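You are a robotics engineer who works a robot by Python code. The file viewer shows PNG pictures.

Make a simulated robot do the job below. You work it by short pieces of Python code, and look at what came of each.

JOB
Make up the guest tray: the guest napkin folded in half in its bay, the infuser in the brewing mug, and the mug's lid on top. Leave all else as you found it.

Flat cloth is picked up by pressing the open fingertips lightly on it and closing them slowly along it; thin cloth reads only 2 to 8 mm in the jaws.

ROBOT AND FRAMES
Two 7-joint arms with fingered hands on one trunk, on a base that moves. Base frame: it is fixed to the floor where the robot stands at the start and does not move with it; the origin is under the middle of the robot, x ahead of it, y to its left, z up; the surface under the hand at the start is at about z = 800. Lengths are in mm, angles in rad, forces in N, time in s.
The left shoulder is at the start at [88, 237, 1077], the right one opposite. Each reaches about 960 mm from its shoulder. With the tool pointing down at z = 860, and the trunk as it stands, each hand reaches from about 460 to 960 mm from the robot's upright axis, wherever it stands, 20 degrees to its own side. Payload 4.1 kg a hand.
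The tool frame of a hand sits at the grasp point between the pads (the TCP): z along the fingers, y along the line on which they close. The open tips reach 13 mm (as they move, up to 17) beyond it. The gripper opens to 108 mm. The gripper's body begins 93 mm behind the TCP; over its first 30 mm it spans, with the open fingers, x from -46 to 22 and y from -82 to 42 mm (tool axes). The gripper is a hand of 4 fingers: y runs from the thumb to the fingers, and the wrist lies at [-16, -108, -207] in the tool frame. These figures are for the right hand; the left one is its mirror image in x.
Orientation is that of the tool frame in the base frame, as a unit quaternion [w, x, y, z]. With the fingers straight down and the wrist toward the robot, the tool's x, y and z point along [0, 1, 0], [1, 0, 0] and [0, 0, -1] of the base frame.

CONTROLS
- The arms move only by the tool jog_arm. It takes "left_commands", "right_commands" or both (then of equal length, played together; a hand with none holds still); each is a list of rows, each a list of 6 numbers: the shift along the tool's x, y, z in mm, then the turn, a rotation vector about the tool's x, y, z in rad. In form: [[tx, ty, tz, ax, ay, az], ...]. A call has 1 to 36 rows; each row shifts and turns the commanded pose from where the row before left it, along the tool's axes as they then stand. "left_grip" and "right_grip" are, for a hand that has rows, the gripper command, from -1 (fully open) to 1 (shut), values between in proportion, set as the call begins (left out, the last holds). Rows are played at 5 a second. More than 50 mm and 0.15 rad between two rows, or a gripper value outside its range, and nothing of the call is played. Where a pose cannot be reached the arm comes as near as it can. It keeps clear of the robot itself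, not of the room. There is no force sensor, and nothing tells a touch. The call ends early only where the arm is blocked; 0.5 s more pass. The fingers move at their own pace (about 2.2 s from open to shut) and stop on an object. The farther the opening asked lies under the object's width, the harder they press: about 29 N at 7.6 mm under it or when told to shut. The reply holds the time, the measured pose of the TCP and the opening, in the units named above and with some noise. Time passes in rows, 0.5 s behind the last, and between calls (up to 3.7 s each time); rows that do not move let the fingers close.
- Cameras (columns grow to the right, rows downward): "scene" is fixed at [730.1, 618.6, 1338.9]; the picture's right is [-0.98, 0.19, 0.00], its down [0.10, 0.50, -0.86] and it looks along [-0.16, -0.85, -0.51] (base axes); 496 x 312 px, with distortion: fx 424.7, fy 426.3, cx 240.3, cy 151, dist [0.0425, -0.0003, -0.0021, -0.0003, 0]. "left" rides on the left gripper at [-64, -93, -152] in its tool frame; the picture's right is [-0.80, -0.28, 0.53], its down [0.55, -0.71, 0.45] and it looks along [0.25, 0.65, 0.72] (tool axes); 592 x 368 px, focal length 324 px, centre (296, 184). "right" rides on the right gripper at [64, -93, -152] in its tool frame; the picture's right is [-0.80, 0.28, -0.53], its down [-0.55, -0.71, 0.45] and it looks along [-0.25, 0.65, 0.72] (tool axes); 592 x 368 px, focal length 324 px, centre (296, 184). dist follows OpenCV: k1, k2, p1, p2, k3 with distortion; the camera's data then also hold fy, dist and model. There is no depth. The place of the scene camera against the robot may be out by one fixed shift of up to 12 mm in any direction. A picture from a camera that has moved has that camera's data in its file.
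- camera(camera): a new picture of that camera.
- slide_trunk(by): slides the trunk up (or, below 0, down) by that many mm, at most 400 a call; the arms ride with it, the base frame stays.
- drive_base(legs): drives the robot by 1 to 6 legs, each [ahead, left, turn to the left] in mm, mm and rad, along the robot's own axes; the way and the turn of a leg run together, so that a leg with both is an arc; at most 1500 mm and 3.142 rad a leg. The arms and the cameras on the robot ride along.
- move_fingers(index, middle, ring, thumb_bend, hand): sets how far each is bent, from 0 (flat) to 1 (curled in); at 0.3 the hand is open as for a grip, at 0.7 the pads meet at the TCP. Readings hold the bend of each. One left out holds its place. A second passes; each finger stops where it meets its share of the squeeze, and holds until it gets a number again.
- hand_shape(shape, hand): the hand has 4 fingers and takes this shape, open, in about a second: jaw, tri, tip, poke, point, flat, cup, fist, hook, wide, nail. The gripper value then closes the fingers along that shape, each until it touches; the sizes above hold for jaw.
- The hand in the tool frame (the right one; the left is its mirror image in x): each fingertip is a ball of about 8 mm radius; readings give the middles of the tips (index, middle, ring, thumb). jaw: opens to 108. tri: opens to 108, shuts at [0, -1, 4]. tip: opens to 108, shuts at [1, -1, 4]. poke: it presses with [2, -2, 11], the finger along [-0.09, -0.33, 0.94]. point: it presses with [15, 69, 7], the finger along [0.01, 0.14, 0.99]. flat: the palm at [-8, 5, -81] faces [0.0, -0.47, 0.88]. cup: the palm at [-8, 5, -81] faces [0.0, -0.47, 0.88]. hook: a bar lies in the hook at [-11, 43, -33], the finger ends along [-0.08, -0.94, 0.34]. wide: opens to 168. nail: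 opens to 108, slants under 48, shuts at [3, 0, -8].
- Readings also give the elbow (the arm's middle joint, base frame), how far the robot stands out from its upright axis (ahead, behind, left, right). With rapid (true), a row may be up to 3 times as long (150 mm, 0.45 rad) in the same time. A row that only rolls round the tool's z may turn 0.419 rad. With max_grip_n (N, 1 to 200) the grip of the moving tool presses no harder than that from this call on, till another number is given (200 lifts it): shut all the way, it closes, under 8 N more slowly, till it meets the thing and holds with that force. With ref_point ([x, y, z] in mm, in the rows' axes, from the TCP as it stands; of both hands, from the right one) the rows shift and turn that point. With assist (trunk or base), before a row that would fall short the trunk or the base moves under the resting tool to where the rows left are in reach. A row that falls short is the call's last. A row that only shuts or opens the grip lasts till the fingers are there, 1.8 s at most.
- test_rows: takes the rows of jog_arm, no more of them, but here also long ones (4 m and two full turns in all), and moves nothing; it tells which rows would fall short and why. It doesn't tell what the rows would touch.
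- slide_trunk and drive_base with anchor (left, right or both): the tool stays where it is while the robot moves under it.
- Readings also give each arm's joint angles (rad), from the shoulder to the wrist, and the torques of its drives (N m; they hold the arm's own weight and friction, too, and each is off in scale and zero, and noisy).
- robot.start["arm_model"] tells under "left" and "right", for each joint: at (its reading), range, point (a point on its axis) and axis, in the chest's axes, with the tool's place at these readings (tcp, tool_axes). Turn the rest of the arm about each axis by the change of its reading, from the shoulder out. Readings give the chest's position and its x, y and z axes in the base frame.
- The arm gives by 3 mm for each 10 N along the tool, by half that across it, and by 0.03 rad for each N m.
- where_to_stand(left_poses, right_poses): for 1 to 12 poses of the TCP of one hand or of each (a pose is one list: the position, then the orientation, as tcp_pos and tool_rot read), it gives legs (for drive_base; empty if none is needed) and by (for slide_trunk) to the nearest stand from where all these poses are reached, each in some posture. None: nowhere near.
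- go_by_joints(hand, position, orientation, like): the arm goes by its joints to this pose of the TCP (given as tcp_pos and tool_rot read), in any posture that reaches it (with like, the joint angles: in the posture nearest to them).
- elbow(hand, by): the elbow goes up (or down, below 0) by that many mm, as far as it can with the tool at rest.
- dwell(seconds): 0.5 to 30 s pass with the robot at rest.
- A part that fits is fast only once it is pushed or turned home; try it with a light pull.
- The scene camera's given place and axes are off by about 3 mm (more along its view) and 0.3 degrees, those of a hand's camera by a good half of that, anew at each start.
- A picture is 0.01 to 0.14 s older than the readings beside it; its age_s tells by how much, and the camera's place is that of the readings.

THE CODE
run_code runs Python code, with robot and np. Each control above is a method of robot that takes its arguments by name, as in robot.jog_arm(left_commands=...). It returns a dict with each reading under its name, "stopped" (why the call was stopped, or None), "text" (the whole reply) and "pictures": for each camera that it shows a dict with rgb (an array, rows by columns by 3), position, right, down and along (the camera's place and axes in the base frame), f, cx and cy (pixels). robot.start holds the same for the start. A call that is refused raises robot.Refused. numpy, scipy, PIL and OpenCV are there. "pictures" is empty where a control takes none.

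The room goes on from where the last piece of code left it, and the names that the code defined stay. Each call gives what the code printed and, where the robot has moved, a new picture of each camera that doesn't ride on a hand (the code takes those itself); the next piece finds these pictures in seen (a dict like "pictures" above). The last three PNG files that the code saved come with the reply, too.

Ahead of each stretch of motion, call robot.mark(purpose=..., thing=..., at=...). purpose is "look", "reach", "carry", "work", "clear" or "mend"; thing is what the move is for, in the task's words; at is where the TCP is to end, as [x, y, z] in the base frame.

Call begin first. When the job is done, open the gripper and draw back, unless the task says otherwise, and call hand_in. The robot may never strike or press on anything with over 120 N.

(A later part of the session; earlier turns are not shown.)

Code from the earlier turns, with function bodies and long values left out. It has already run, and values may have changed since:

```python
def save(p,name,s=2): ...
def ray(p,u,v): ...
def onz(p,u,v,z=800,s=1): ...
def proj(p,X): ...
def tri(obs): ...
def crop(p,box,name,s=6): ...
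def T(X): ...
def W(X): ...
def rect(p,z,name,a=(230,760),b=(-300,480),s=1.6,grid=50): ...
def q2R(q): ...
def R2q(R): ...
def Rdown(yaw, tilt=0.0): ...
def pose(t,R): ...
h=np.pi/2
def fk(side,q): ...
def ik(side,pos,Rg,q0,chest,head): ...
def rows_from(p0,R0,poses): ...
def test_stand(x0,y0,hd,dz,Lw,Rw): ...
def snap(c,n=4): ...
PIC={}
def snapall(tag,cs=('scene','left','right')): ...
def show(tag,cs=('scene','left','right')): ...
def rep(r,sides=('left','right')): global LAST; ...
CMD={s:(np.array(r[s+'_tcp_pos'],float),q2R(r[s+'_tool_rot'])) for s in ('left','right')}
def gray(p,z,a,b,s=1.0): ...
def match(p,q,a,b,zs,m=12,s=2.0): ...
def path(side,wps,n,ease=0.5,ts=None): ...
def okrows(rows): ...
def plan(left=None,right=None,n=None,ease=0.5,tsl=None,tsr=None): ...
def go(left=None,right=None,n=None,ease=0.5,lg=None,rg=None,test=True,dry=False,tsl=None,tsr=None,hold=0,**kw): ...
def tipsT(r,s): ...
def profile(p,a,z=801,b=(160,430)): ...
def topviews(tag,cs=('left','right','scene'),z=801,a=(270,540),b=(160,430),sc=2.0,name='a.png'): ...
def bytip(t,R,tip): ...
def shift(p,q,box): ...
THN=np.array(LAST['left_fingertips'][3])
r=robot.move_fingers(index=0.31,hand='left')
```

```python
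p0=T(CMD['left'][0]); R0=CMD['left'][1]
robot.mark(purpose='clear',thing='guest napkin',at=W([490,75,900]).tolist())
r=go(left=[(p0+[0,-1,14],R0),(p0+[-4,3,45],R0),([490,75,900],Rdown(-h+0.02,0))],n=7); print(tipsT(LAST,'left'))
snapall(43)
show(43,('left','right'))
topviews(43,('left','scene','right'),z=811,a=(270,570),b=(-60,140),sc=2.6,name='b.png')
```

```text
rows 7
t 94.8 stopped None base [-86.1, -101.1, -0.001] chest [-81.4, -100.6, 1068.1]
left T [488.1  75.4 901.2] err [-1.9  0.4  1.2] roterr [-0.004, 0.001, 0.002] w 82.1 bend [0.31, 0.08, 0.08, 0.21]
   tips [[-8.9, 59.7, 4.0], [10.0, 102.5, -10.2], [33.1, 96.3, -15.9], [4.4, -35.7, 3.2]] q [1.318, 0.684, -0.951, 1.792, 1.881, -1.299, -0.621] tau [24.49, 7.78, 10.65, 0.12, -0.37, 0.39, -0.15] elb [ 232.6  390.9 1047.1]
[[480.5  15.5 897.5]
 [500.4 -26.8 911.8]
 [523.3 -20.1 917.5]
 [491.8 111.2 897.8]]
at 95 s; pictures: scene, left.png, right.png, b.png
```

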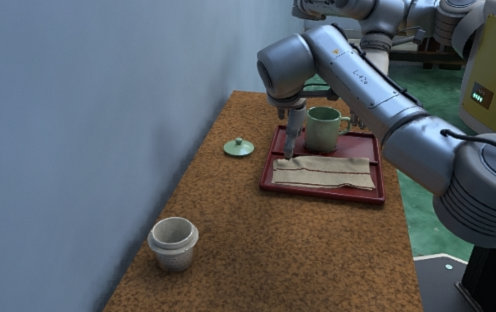

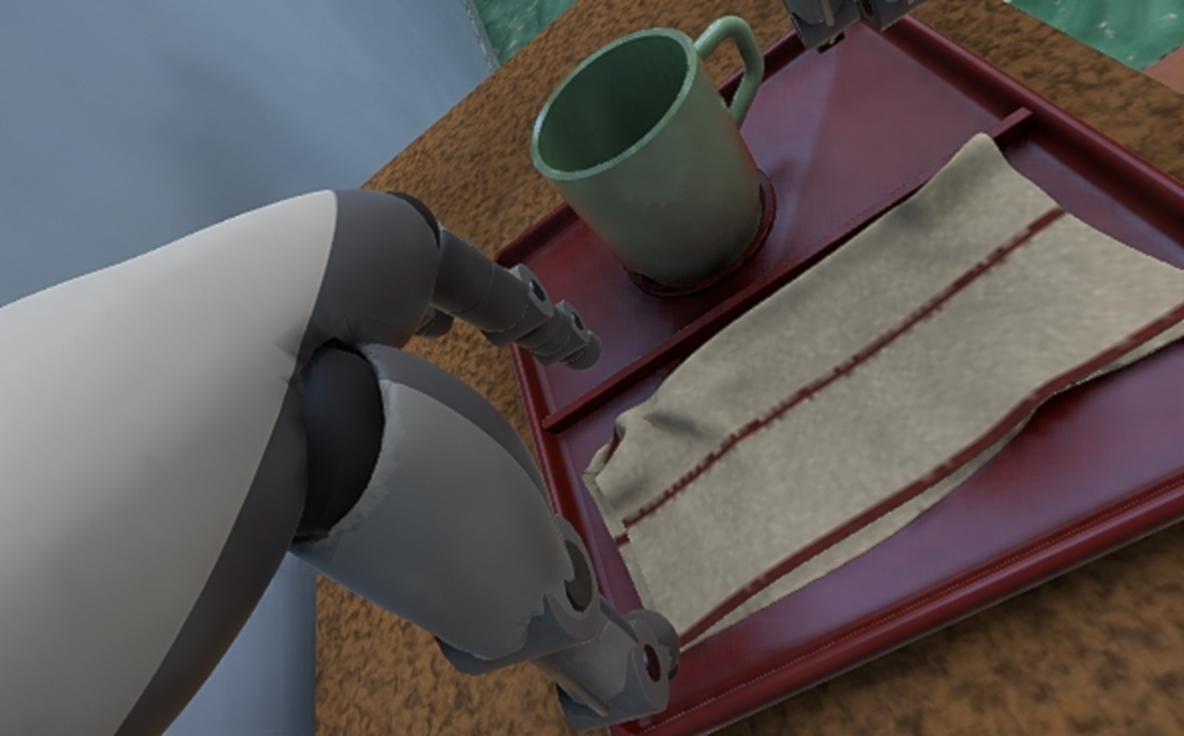

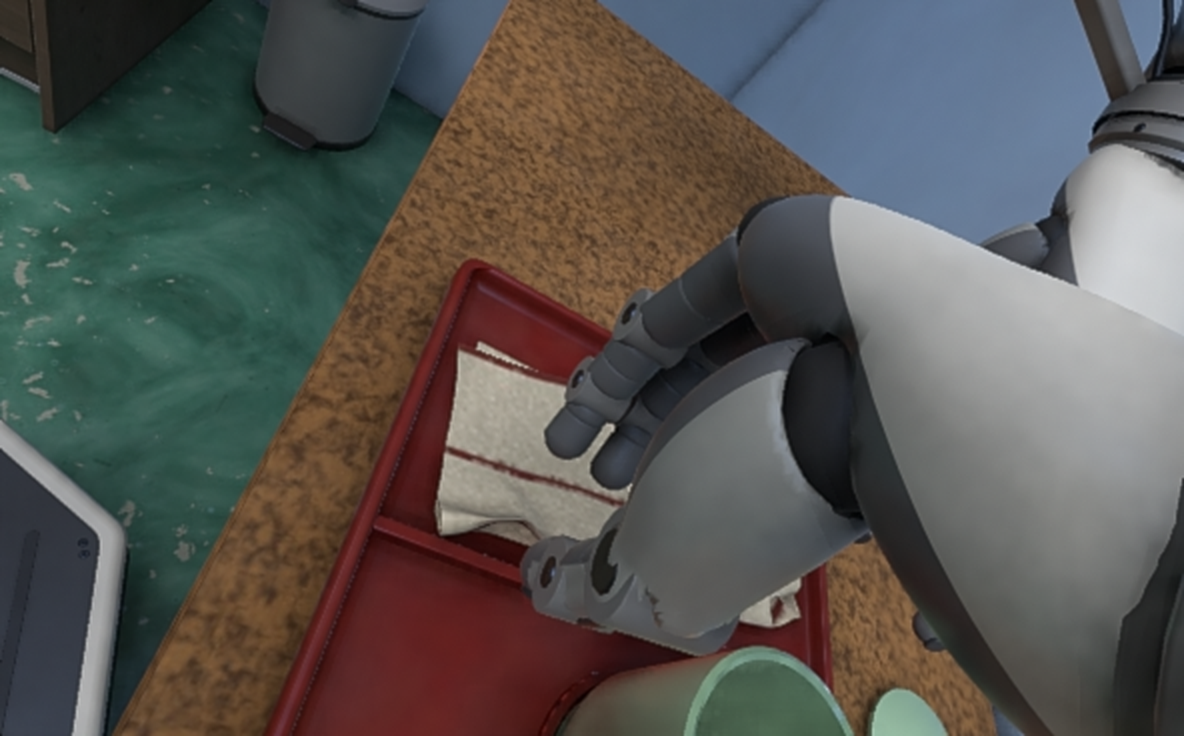

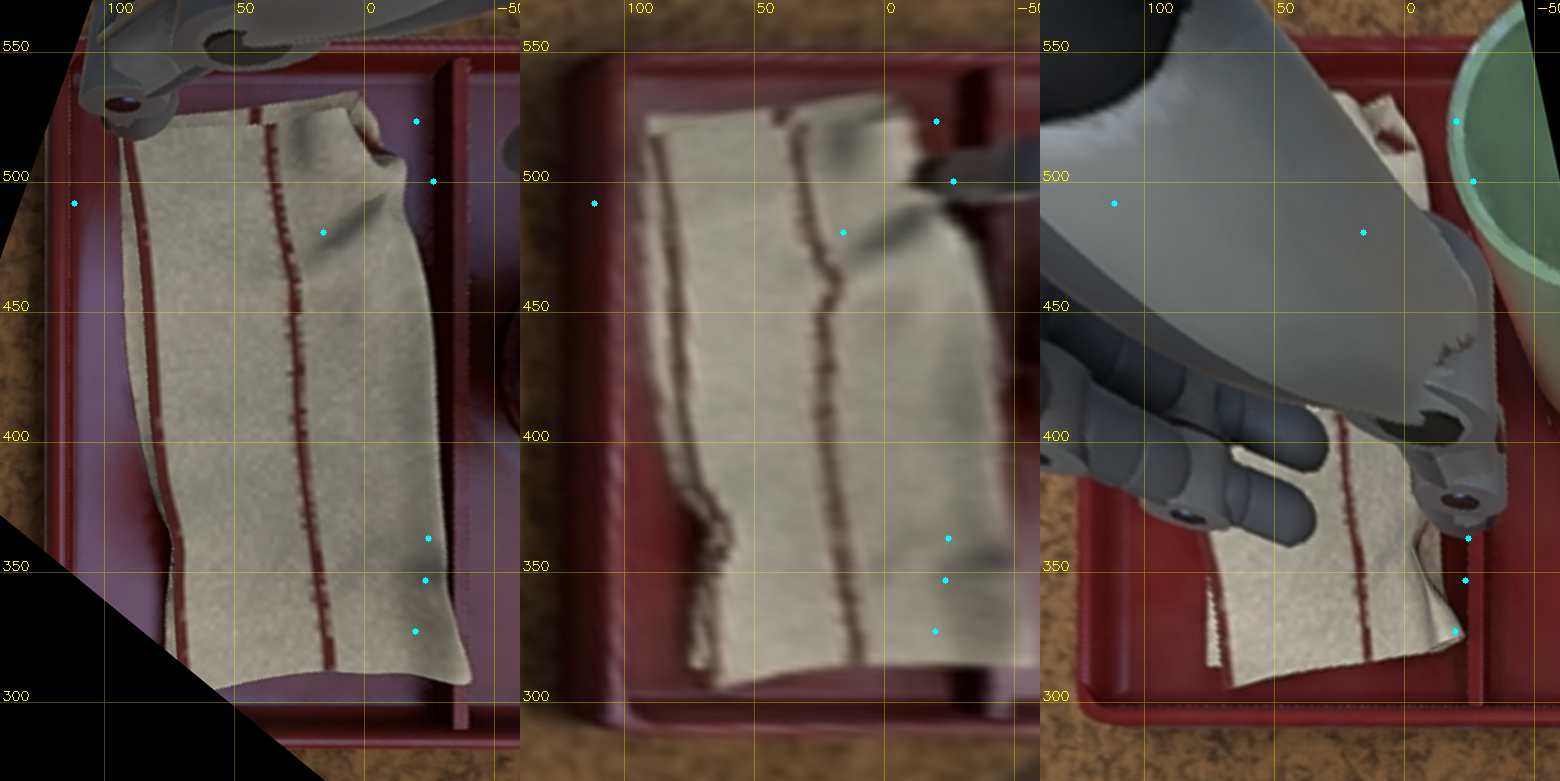

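```python
L=PIC[43,'left'];Rr=PIC[43,'right'];S=PIC[43,'scene']
crop(L,(420,40,592,200),'a.png',6); crop(Rr,(200,160,320,290),'b.png',7); crop(S,(250,135,395,215),'c.png',10)
X,e=tri([(L,985,135,2),(Rr,441,533,2)]); print('peak',T(X),e)
X,e=tri([(L,1061,212,2),(Rr,444,450,2)]); print('stripe near',T(X),e)
X,e=tri([(L,1028,112,2),(Rr,377,521,2)]); print('divider near end',T(X),e)
X,e=tri([(L,622,418,2),(Rr,778,622,2)]); print('far bump',T(X),e)
```

```text
peak [318.1 -26.6 826.7] [3.8, 3.8]
stripe near [314.5  13.7 810.9] [1.3, 1.3]
divider near end [296.5 -29.3 819.4] [1.7, 1.7]
far bump [503.5  -7.1 821.6] [1.9, 1.9]
at 95 s; pictures: a.png, b.png, c.png
```

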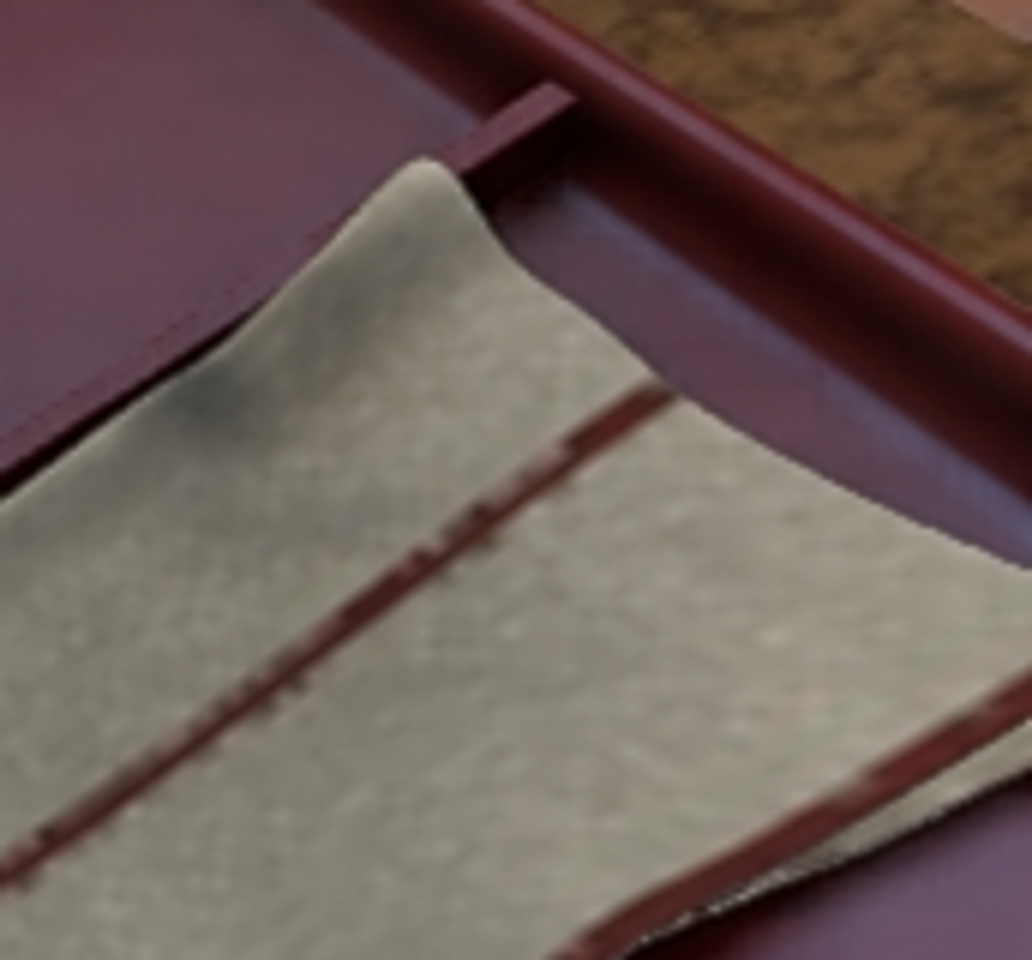

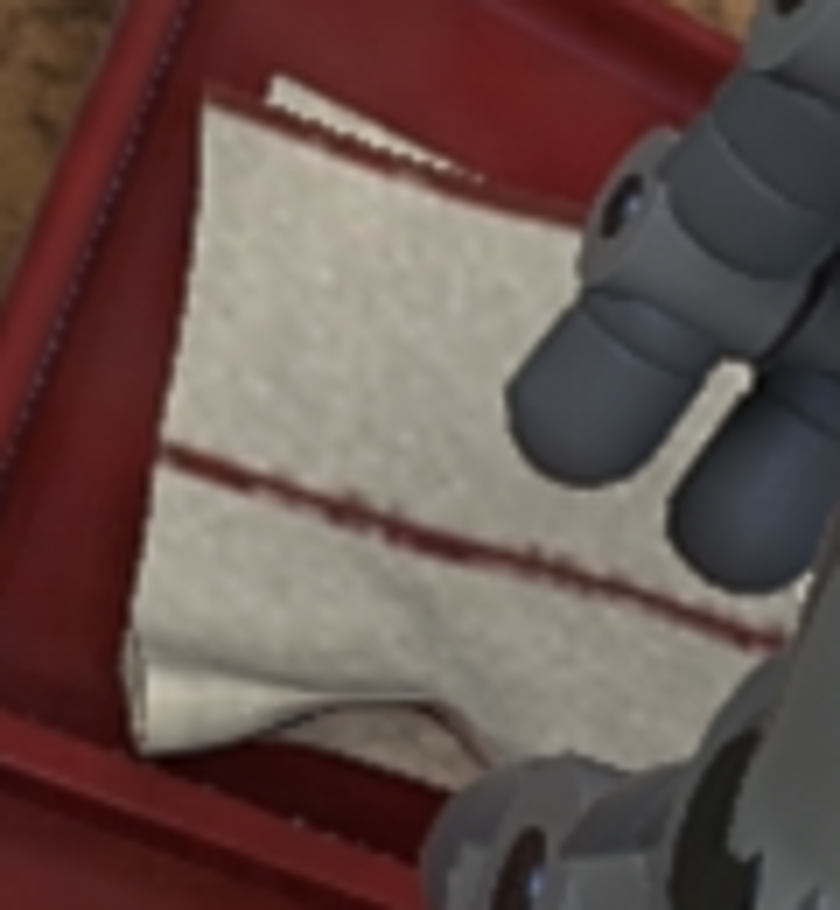

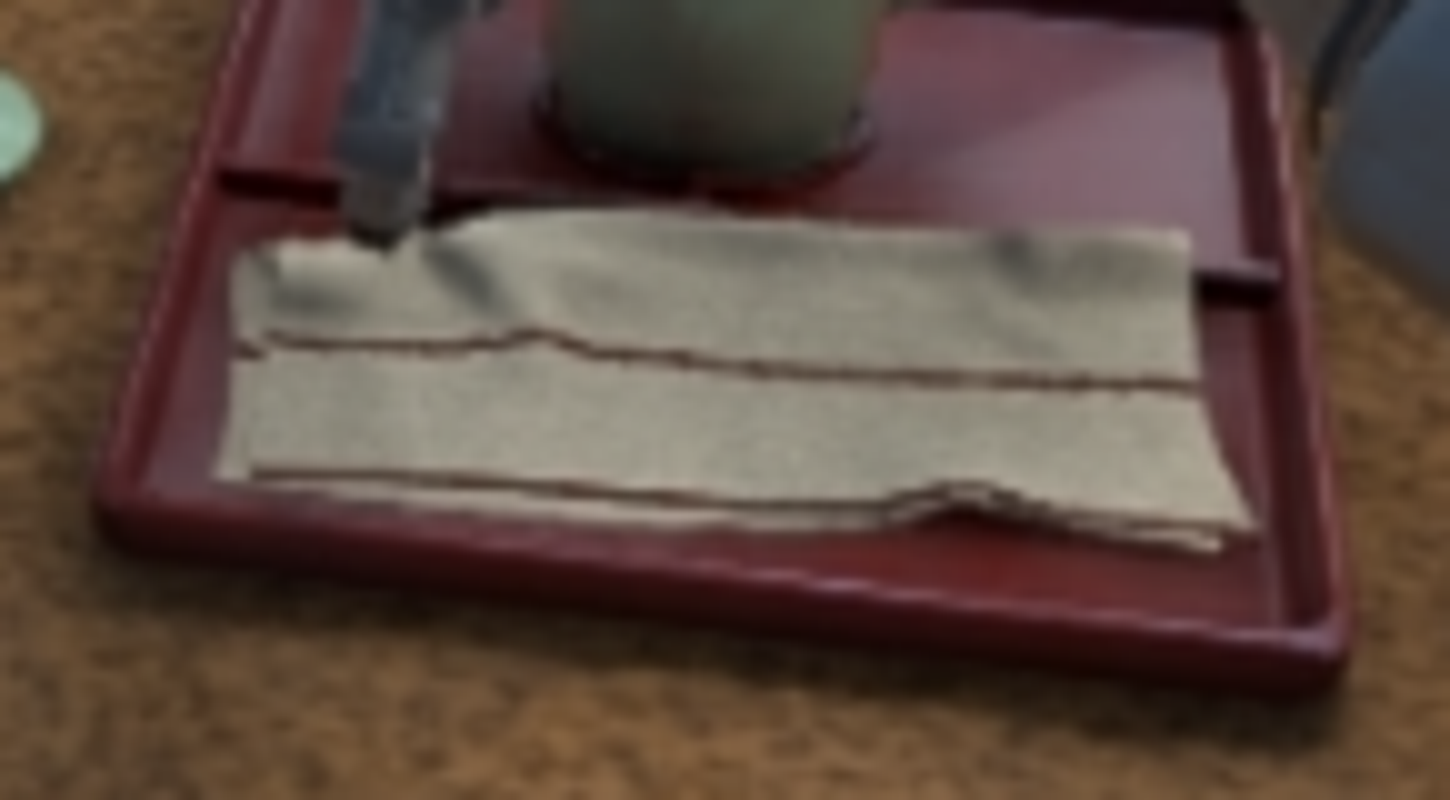

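```python
print([k for k in PIC if k[0] in (0,1,2)])
for tag,c in [(0,'left'),(1,'left'),(43,'scene')]:
    p=PIC[tag,c]; print(tag,c,T(p['position']),proj(p,W(np.array([[660,335,830.]]))))
def around(p,X,hw,name,s):
    u,v=proj(p,W(np.array([X],float)))[0]; box=(int(u-hw),int(v-hw),int(u+hw),int(v+hw)); crop(p,box,name,s); return box
print(around(PIC[0,'left'],[660,335,830],55,'a.png',9))
print(around(PIC[1,'left'],[660,335,830],55,'b.png',9))
print(around(PIC[43,'scene'],[660,335,830],38,'c.png',13))
print(LAST['right_fingertips'],LAST['right_joint angles'])
```

```text
[(0, 'scene'), (0, 'left'), (0, 'right'), (1, 'scene'), (1, 'left'), (1, 'right'), (2, 'scene'), (2, 'left'), (2, 'right')]
0 left [ 404.   393.5 1143.3] [[523.5  89.3]]
1 left [ 362.6  266.9 1144.1] [[393.9 104.1]]
43 scene [ 433.3  853.2 1338.9] [[173.8 243. ]]
(468, 34, 578, 144)
(338, 49, 448, 159)
(135, 205, 211, 281)
[[9.4, 20.1, 3.8], [-10.9, 19.5, 3.5], [-27.0, 20.5, 0.2], [-1.5, -21.0, 2.0]] [1.257, 1.065, -0.892, 2.421, -1.765, 1.208, -2.508]
at 95 s; pictures: a.png, b.png, c.png
```

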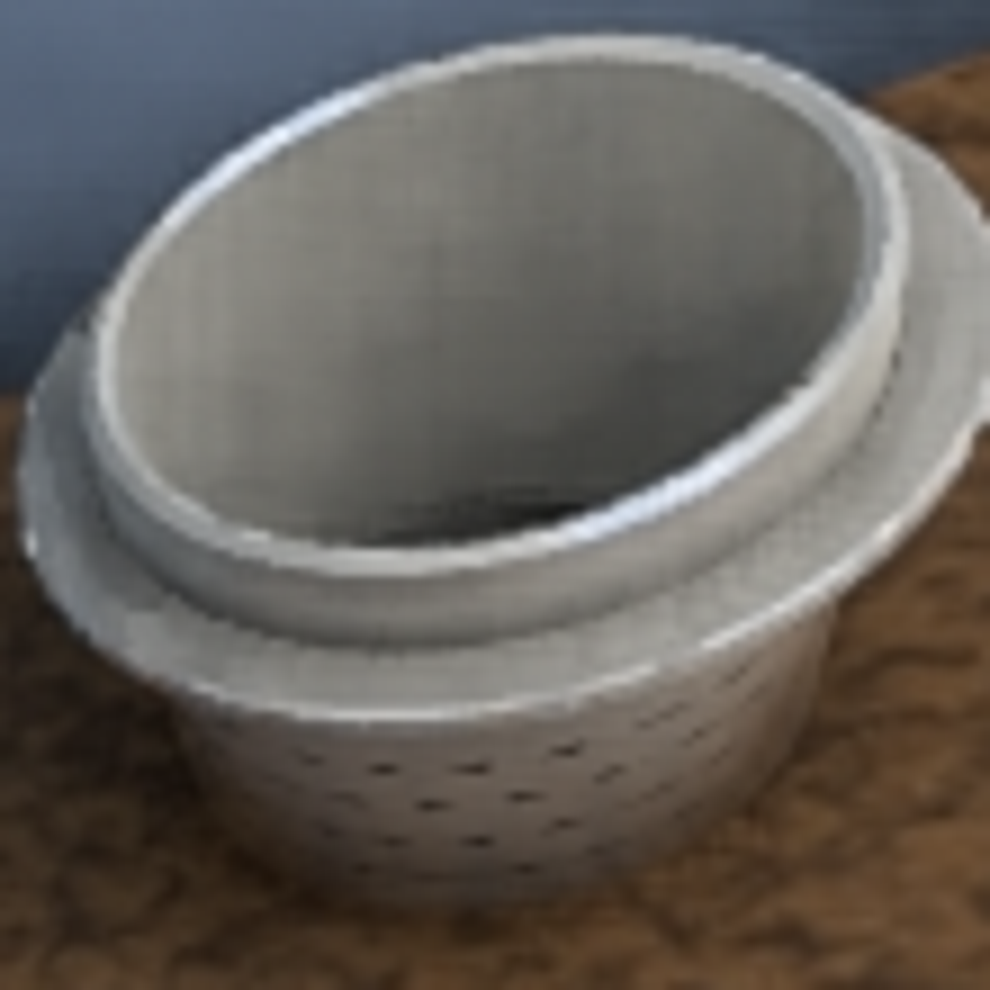

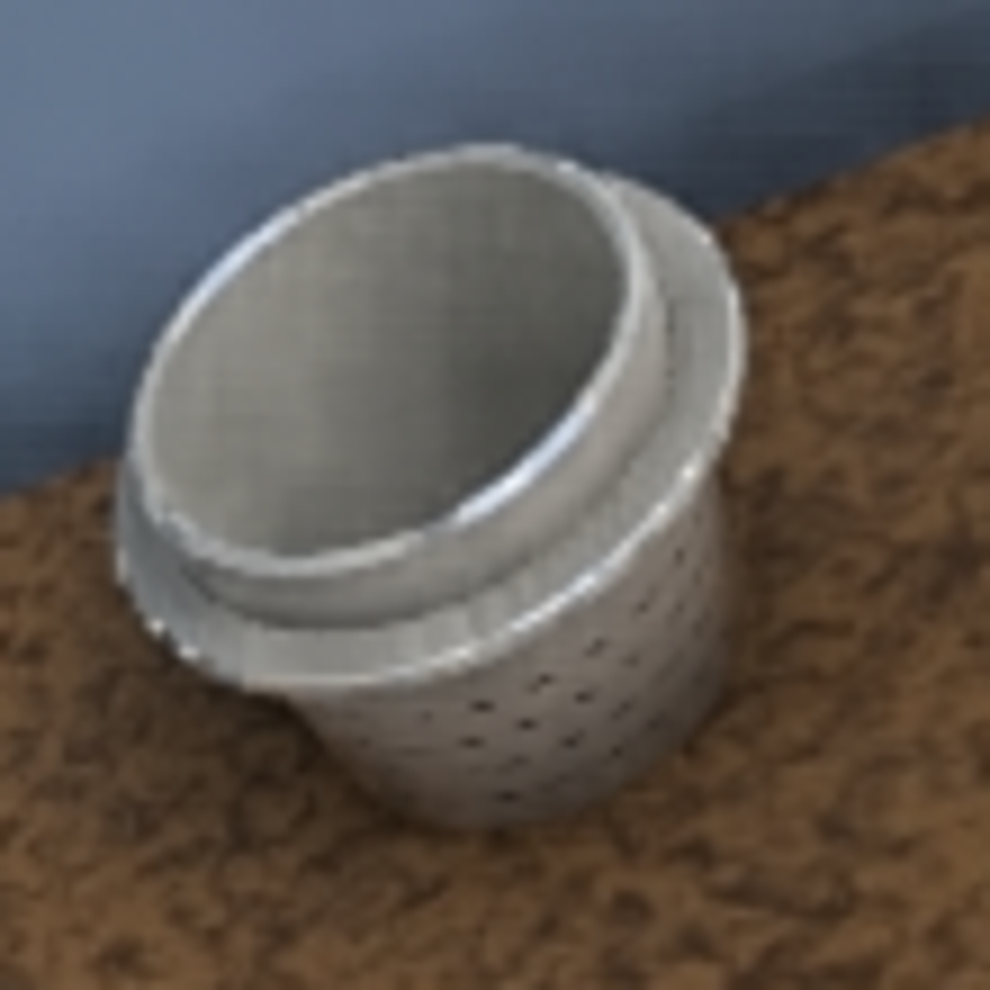

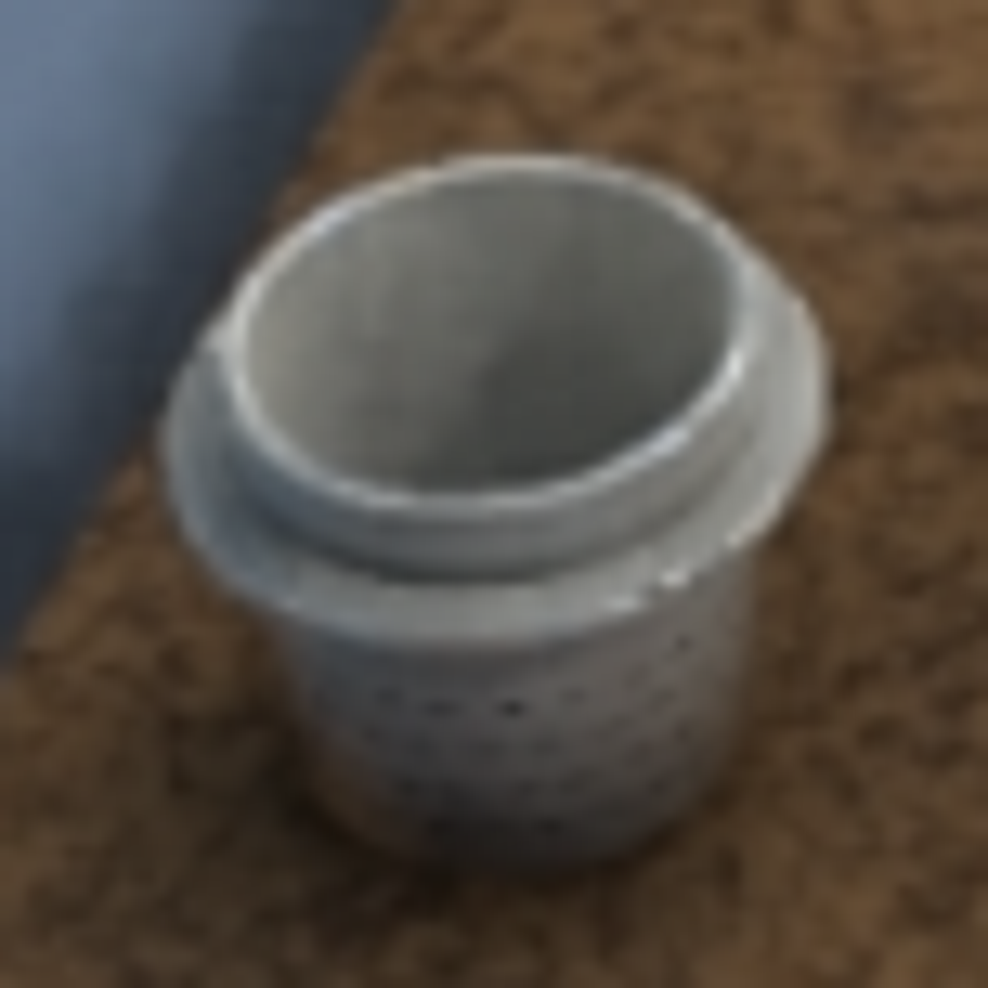

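```python
from scipy.optimize import least_squares
def pts(p,box,s,L): return [(p,box[0]+(u+.5)/s-.5,box[1]+(v+.5)/s-.5) for u,v in L]
def circ_res(obs,c,z,r):
    out=[]
    for p,u,v in obs:
        o,d=ray(p,u,v); X=T(o+d*(z-o[2])/d[2]); 
        n=X[:2]-c; rr=np.linalg.norm(n); n=n/rr
        # scale to px-like: distance between the ray and nearest circle point
        Y=W(np.r_[c+n*r,z]); t=W(np.r_[-n[1],n[0],0.]); m=np.cross(d,t); m/=np.linalg.norm(m)
        e=(Y-o)@m; out.append(abs(e)*np.sign(rr-r))
    return out
p0,b0=PIC[0,'left'],(468,34); p1,b1=PIC[1,'left'],(338,49); ps,bs=PIC[43,'scene'],(135,205)
top0=pts(p0,b0,9,[(97,370),(130,260),(250,135),(400,62),(600,33),(750,55),(860,120),(908,230),(870,335),(760,450),(600,535),(400,575),(250,560),(140,490)])
top1=pts(p1,b1,9,[(131,440),(160,335),(250,228),(370,163),(490,143),(590,175),(645,270),(610,390),(520,487),(420,545),(290,575),(190,548)])
tops=pts(ps,bs,13,[(228,370),(270,260),(380,185),(530,155),(660,180),(750,270),(748,370),(680,445),(570,495),(440,512),(320,485),(255,430)])
fl0=pts(p0,b0,9,[(75,335),(18,470),(45,585),(150,675),(300,718),(450,722),(650,678),(820,598),(940,480),(970,200),(900,135)])
fl1=pts(p1,b1,9,[(116,520),(135,605),(230,678),(350,690),(480,655),(600,585),(700,475),(745,350),(715,240),(640,187)])
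fls=pts(ps,bs,13,[(205,335),(163,440),(200,545),(300,618),(450,645),(620,610),(750,535),(830,400),(805,305)])
cb0=pts(p0,b0,9,[(110,525),(200,607),(400,650),(600,610),(780,512),(880,400)])
cb1=pts(p1,b1,9,[(190,580),(300,628),(400,620),(520,565),(630,465),(670,350)])
cbs=pts(ps,bs,13,[(270,520),(370,570),(470,580),(600,555),(710,495)])
bt0=pts(p0,b0,9,[(300,868),(450,905),(600,880),(740,805)])
bt1=pts(p1,b1,9,[(400,815),(480,830),(600,800),(700,725)])
bts=pts(ps,bs,13,[(340,815),(430,865),(530,875),(650,845),(725,775)])
def f(x,use):
    c=x[:2];o=[]
    for i,(A_,B_,C_) in enumerate([(top0,top1,tops),(fl0,fl1,fls)]):
        o+=circ_res(sum([[A_,B_,C_][k] for k in use],[]),c,x[2+2*i],x[3+2*i])
    o+=circ_res(sum([[cb0,cb1,cbs][k] for k in use],[]),c,x[6],x[3]-.3)
    o+=circ_res(sum([[bt0,bt1,bts][k] for k in use],[]),c,801,x[7])
    return np.array(o)
for use in [(0,1),(0,1,2),(0,2),(1,2)]:
    s=least_squares(f,[660,335,861,34,848,42,850,28],args=(use,)); print(use,s.x,np.std(s.fun))
```

```text
(0, 1) [651.8 339.3 872.5  34.  858.6  42.  860.1  26.4] 0.5436034525280447
(0, 1, 2) [657.7 339.8 866.   34.6 852.1  42.9 853.6  31.5] 1.097249076247086
(0, 2) [659.2 337.8 863.4  34.6 849.7  43.1 850.9  33.1] 0.8153025647130183
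(1, 2) [657.4 341.2 866.3  34.5 852.6  42.9 854.1  31.2] 0.5347167325328644
at 95 s; pictures: none, as the robot has not moved
```

```python
MT=np.array([-0.7,19.8,3.7])
Ra=Rdown(h-0.12,-0.17); Ra2=Rdown(h-0.2,-0.17)
wr=[bytip([331,40,880],Ra,MT),bytip([330,52,835],Ra,MT),bytip([330,52,815],Ra,MT)]
RI=Rdown(-0.5)
wl=[([560,200,945],Rdown(-1.05)),([645,335,945],RI)]
go(left=wl+[([655,340,866],RI),([640,320,1000],RI)],right=wr+[bytip([331,70,815],Ra2,MT)],dry=True)
go(left=wl+[([640,320,1000],RI),([430,-97,1000],Rdown(-0.8)),([430,-97,905],Rdown(-0.8))],dry=True)
```

```text
TEST 17 every row is in reach
left fingertips at the last pose, as now bent (base frame): [[743.0, -5.0, 997.0], [784.0, -26.0, 1011.0], [799.0, -7.0, 1017.0], [694.0, 78.0, 997.0]]
right fingertips at the last pose, as now bent (base frame): [[326.0, -58.0, 815.0], [341.0, -69.0, 816.0], [356.0, -77.0, 820.0], [311.0, -96.0, 823.0]]
TEST 34 every row is in reach
left fingertips at the last pose, as now bent (base frame): [[372.0, -315.0, 901.0], [405.0, -347.0, 915.0], [424.0, -333.0, 921.0], [349.0, -221.0, 902.0]]
at 95 s; pictures: scene
```

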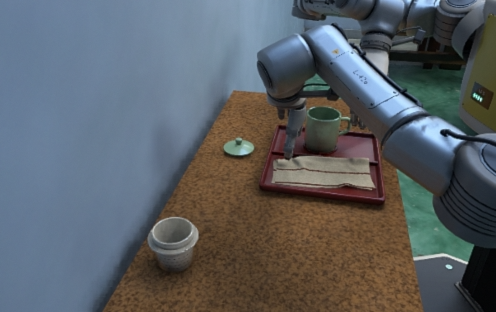

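```python
robot.mark(purpose='reach',thing='infuser',at=W([645,335,945]).tolist())
r=robot.hand_shape(shape='tri',hand='left'); rep(r,('left',))
robot.mark(purpose='reach',thing='guest napkin',at=W(wr[-1][0]).tolist())
r=go(left=wl,right=wr,lg=-0.7,n=12,tsr=None); print(tipsT(LAST,'right')); print(tipsT(LAST,'left'))
snapall(44)
show(44,('left','right'))
```

```text
t 95.7 stopped None base [-86.1, -101.1, -0.001] chest [-81.2, -100.8, 1068.1]
left T [488.4  75.1 900.8] err [-1.6  0.1  0.8] roterr [-0.004, 0.001, -0.0] w 104.8 bend [0.3, 0.29, 0.93, 0.31]
   tips [[-9.4, 60.6, 3.6], [9.9, 62.7, 5.4], [27.0, -7.4, -56.1], [7.6, -61.0, 2.4]] q [1.318, 0.682, -0.951, 1.791, 1.883, -1.299, -0.621] tau [24.44, 8.9, 11.07, 0.88, -0.39, 0.44, -0.08] elb [ 229.9  391.2 1045.8]
rows 12
t 99.3 stopped None base [-86.1, -101.1, -0.001] chest [-81.9, -99.2, 1068.1]
left T [645.6 335.6 945.5] err [0.6 0.6 0.5] roterr [0.001, -0.004, -0.0] w 91.8 bend [0.36, 0.36, 0.95, 0.37]
   tips [[-9.2, 53.8, 5.1], [10.4, 54.1, 3.9], [26.5, -7.4, -59.9], [5.8, -52.9, 2.6]] q [1.408, 0.784, -0.998, 1.227, 1.611, -1.152, -0.201] tau [28.67, 10.95, 9.81, 0.59, -0.85, 0.5, -0.02] elb [ 213.6  406.7 1093.1]
right T [329.   37.4 825. ] err [2.1 4.1 3. ] roterr [0.008, 0.004, -0.0] w 23.5 bend [0.63, 0.61, 0.61, 0.61]
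   tips [[7.5, 18.1, 4.6], [-10.9, 19.5, 3.5], [-27.0, 20.5, 0.2], [-1.5, -21.0, 2.0]] q [1.281, 0.73, -1.134, 2.185, -1.957, 1.293, -2.496] tau [18.76, 5.61, 7.13, 0.49, 0.37, 0.03, 0.02] elb [ 511.7 -312.9 1035. ]
[[323.7  55.3 817.4]
 [342.1  54.7 818.6]
 [358.3  54.3 821.9]
 [328.   16.4 826.4]]
[[ 688.4  301.7  940.5]
 [ 698.1  318.7  941.8]
 [ 651.6  362.3 1005.5]
 [ 602.   366.   942.7]]
at 99 s; pictures: scene, left.png, right.png
```

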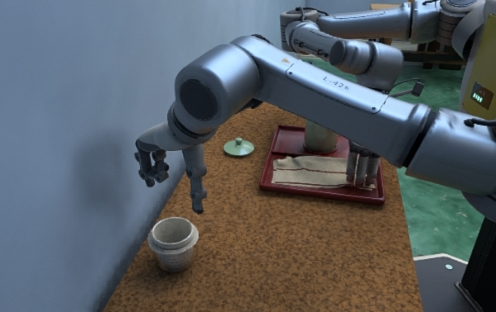

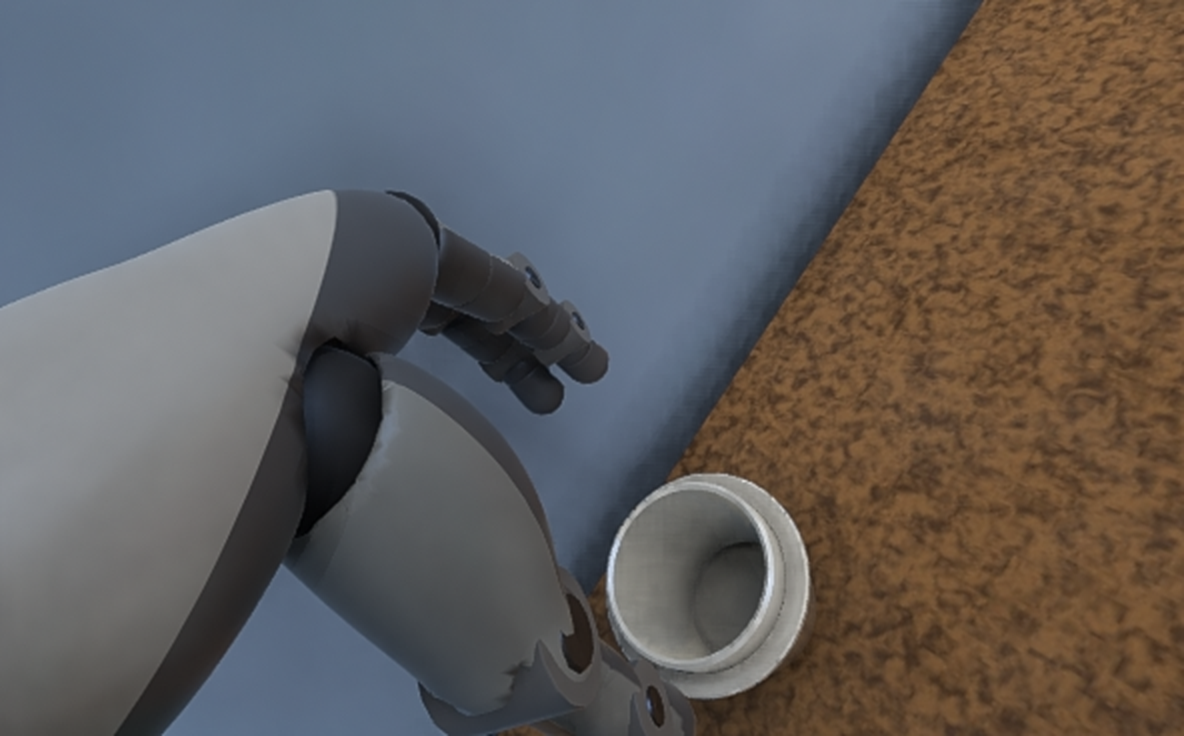

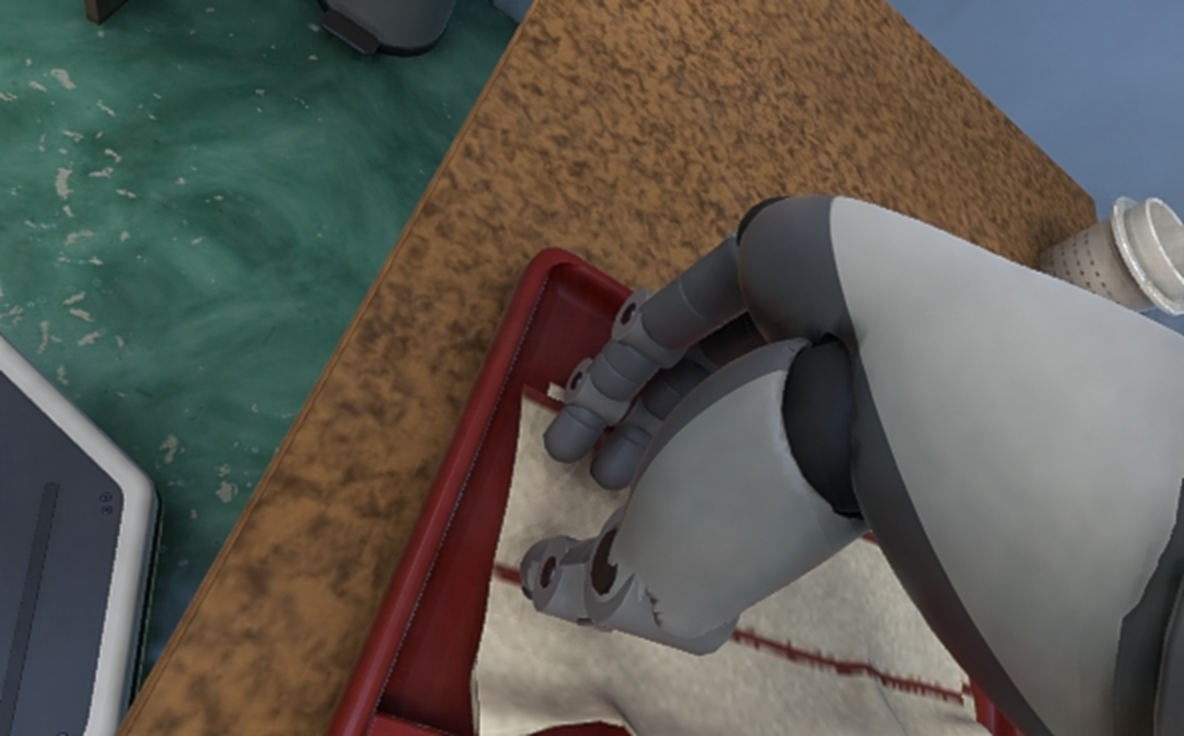

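```python
w=bytip([332,73,814.7],Ra2,MT)
robot.mark(purpose='work',thing='guest napkin',at=W(w[0]).tolist())
r=go(right=[w],n=6); print(tipsT(LAST,'right'))
snapall(45)
show(45,('right',))
topviews(45,('scene','right'),z=811,a=(270,570),b=(-60,140),sc=2.6,name='b.png')
```

```text
rows 6
t 100.8 stopped None base [-86.2, -101.1, -0.001] chest [-82.3, -99.3, 1068.1]
right T [326.5  57.  825.2] err [-0.9  2.4  3.6] roterr [0.011, 0.004, -0.005] w 23.5 bend [0.62, 0.61, 0.61, 0.62]
   tips [[9.6, 18.9, 3.7], [-9.7, 19.5, 4.5], [-27.0, 20.5, 0.2], [-1.5, -21.0, 2.0]] q [1.307, 0.667, -1.141, 2.155, -2.004, 1.344, -2.388] tau [18.61, 4.55, 7.37, -0.06, -0.21, -0.16, -0.07] elb [ 515.7 -289.5 1033.9]
[[320.9  76.6 818.3]
 [340.   73.2 818. ]
 [357.1  71.4 822.5]
 [323.7  36.1 826.5]]
at 101 s; pictures: scene, right.png, b.png
```

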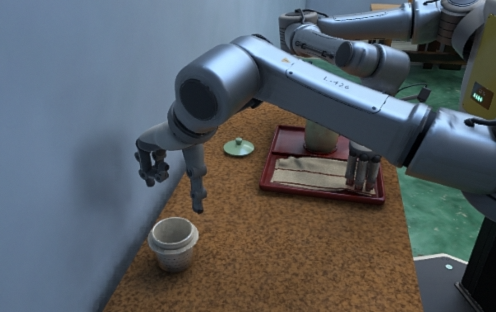

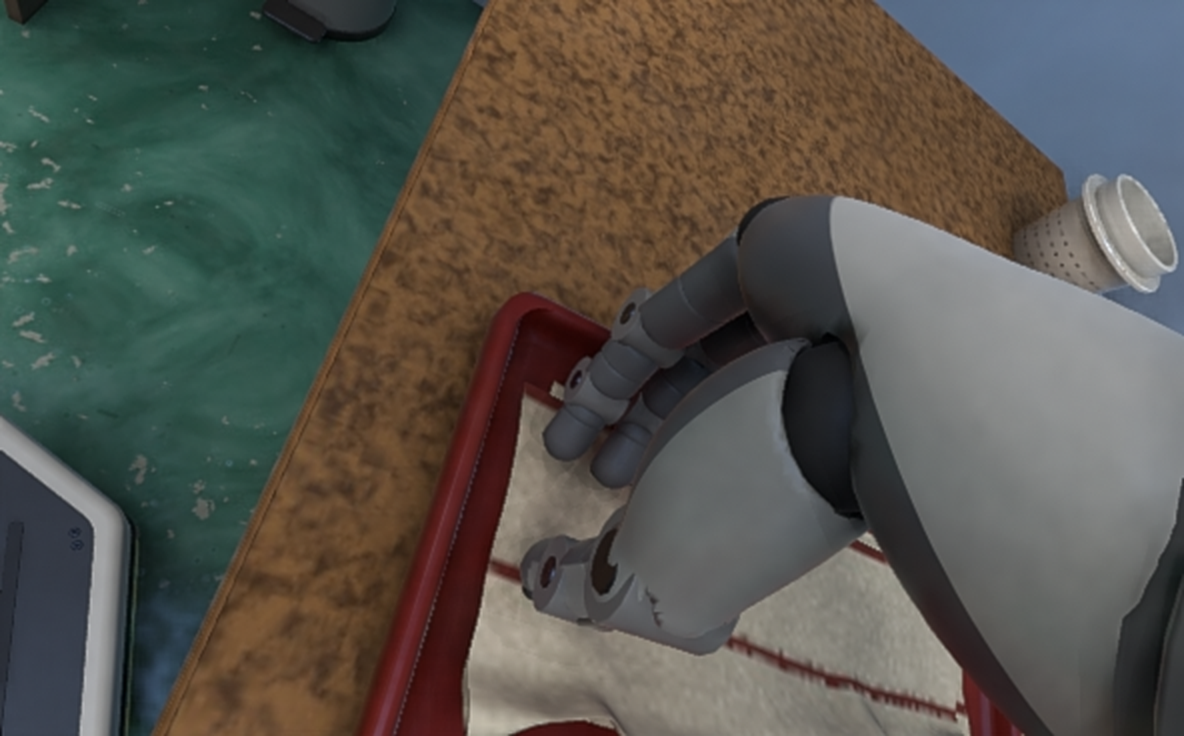

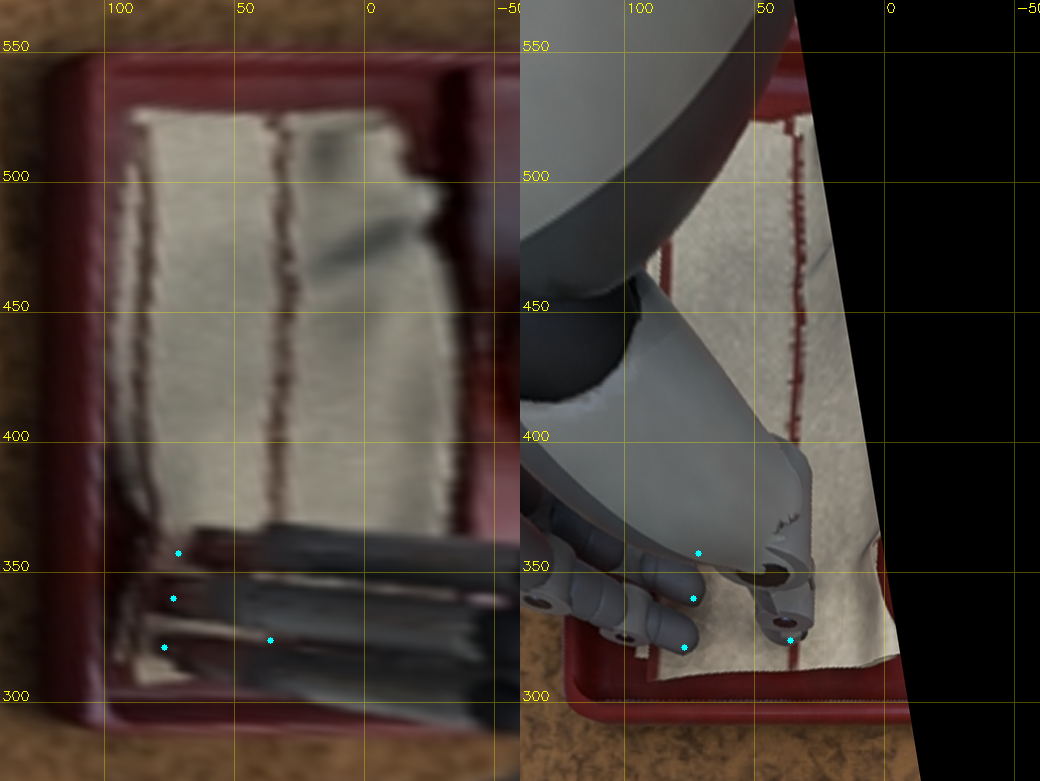

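```python
print(around(PIC[45,'left'],[655,340,860],65,'a.png',8))
crop(PIC[45,'right'],(495,75,592,160),'b.png',10)
```

```text
(283, 215, 413, 345)
at 101 s; pictures: a.png, b.png
```

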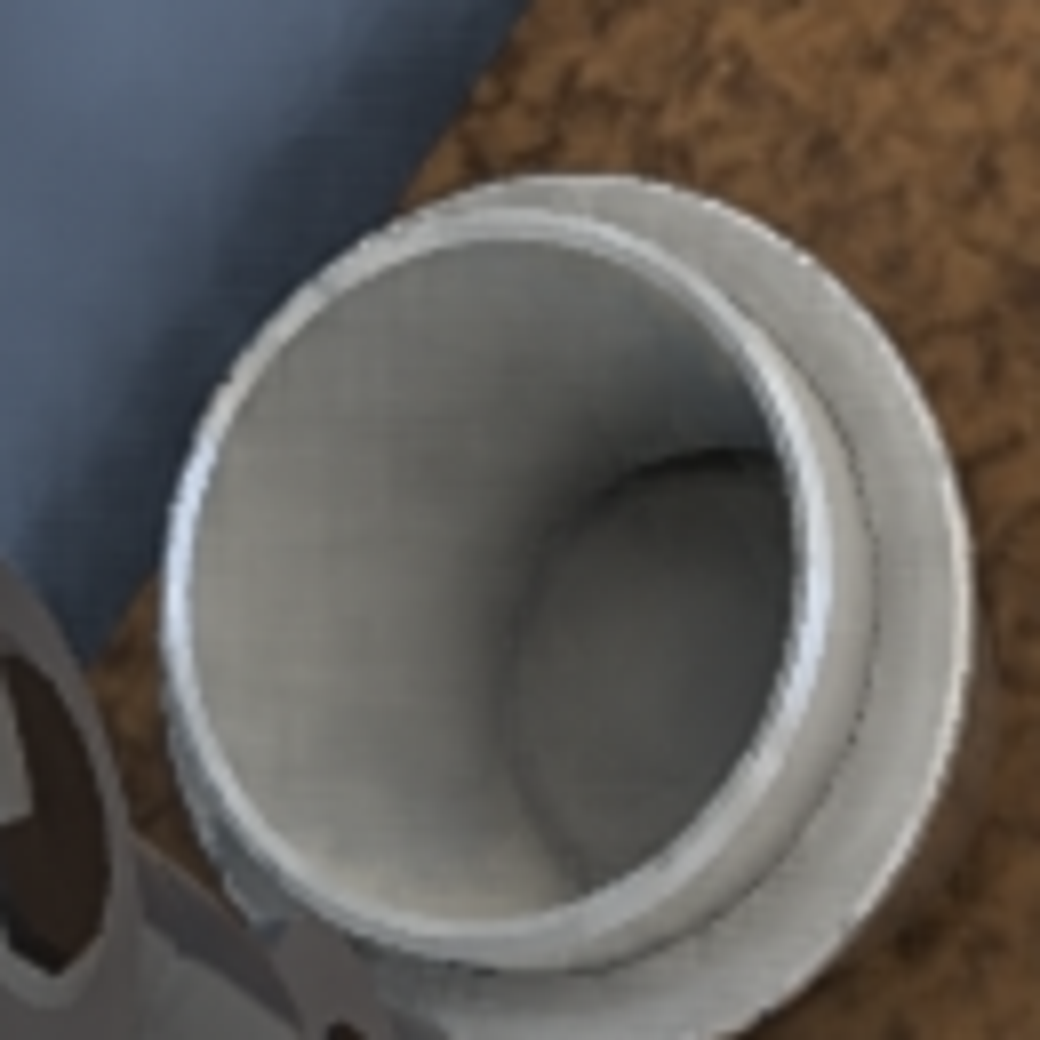

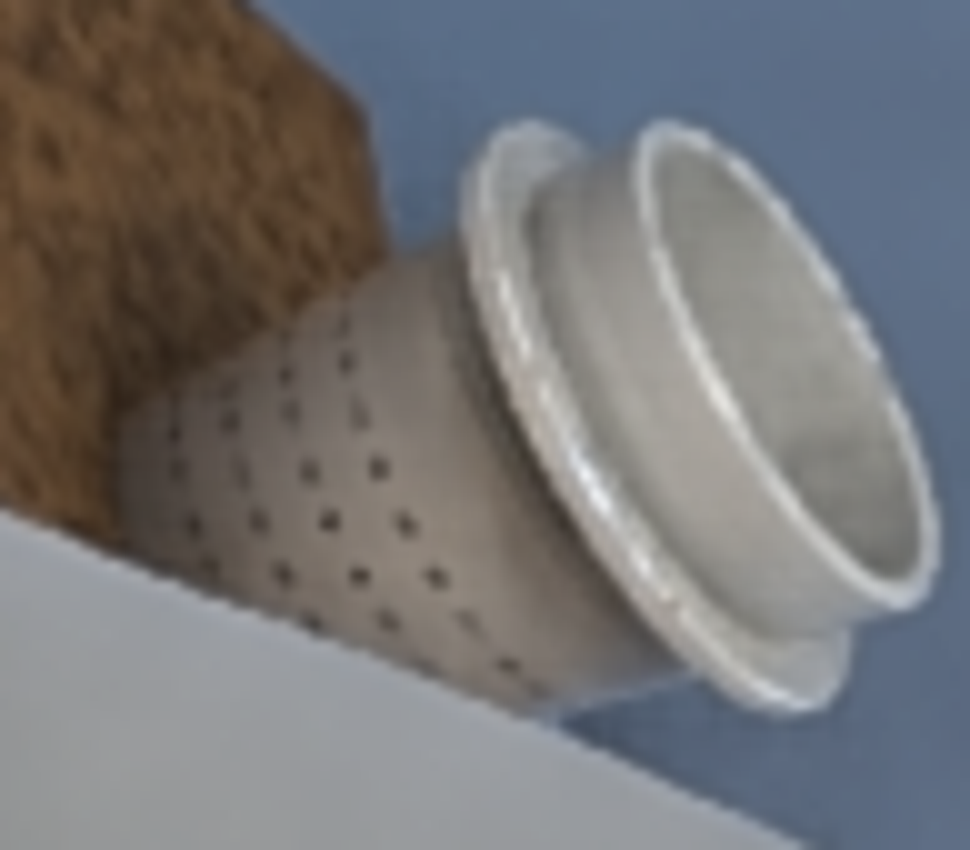

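```python
p4,b4=PIC[45,'left'],(283,215); p5,b5=PIC[45,'right'],(495,75)
top4=pts(p4,b4,8,[(163,600),(185,455),(265,330),(390,235),(500,208),(620,228),(745,315),(815,450),(832,580),(795,730),(700,860),(600,930),(490,957),(350,930),(240,850),(180,730)])
fl4=pts(p4,b4,8,[(470,190),(590,174),(700,195),(810,260),(905,380),(962,520),(972,630),(945,770),(870,920),(770,1015),(215,865)])
cb4=pts(p4,b4,8,[(780,340),(850,460),(878,590),(855,735),(790,845),(700,925),(600,965),(510,975)])
top5=pts(p5,b5,10,[(660,120),(638,170),(660,290),(720,420),(800,540),(885,608),(935,570),(930,460),(875,335),(790,205),(710,132)])
fl5=pts(p5,b5,10,[(530,120),(470,180),(490,300),(560,450),(650,590),(740,690),(800,712),(848,665)])
cb5=pts(p5,b5,10,[(530,220),(550,320),(610,450),(690,570),(770,635)])
G={'0':(top0,fl0,cb0),'1':(top1,fl1,cb1),'s':(tops,fls,cbs),'4':(top4,fl4,cb4),'5':(top5,fl5,cb5)}
def f(x,use):
    c=x[:2];o=[]
    for k in use:
        o+=circ_res(G[k][0],c,x[2],x[3])+circ_res(G[k][1],c,x[4],x[5])+circ_res(G[k][2],c,x[6],x[3]-.2)
    return np.array(o)
for use in ['45','014','0145','4s','01s45','14','04']:
    s=least_squares(f,[660,335,861,34,848,42,850],args=(use,)); print(use,s.x,np.std(s.fun))
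print(around(PIC[2,'right'],[430,-97,895],75,'a.png',7), around(PIC[43,'left'],[430,-97,890],70,'b.png',7), around(PIC[43,'scene'],[430,-97,880],34,'c.png',14))
for k in [(2,'right'),(43,'left')]: print(T(PIC[k]['position']))
```

```text
45 [655.8 344.7 864.5  35.3 850.9  43.4 853.3] 0.675943677943693
014 [650.3 341.1 874.3  33.8 860.   41.3 861.9] 1.6062780237932266
0145 [655.5 341.3 866.9  34.8 852.9  42.2 855.1] 1.9487916051576317
4s [654.1 344.7 868.7  34.5 855.7  42.8 857.3] 0.8648236215215865
01s45 [656.  341.5 866.4  34.8 852.6  42.4 854.8] 1.8103552630648112
14 [653.5 342.6 870.   34.6 855.6  42.3 857.7] 1.5315808840958662
04 [646.6 342.2 880.   32.8 866.1  40.3 867.4] 1.301179201661843
(85, 175, 235, 325) (238, -11, 378, 128) (288, 86, 356, 154)
[ 389.5 -197.4 1182.1]
[ 422.4  167.9 1052.6]
at 101 s; pictures: a.png, b.png, c.png
```

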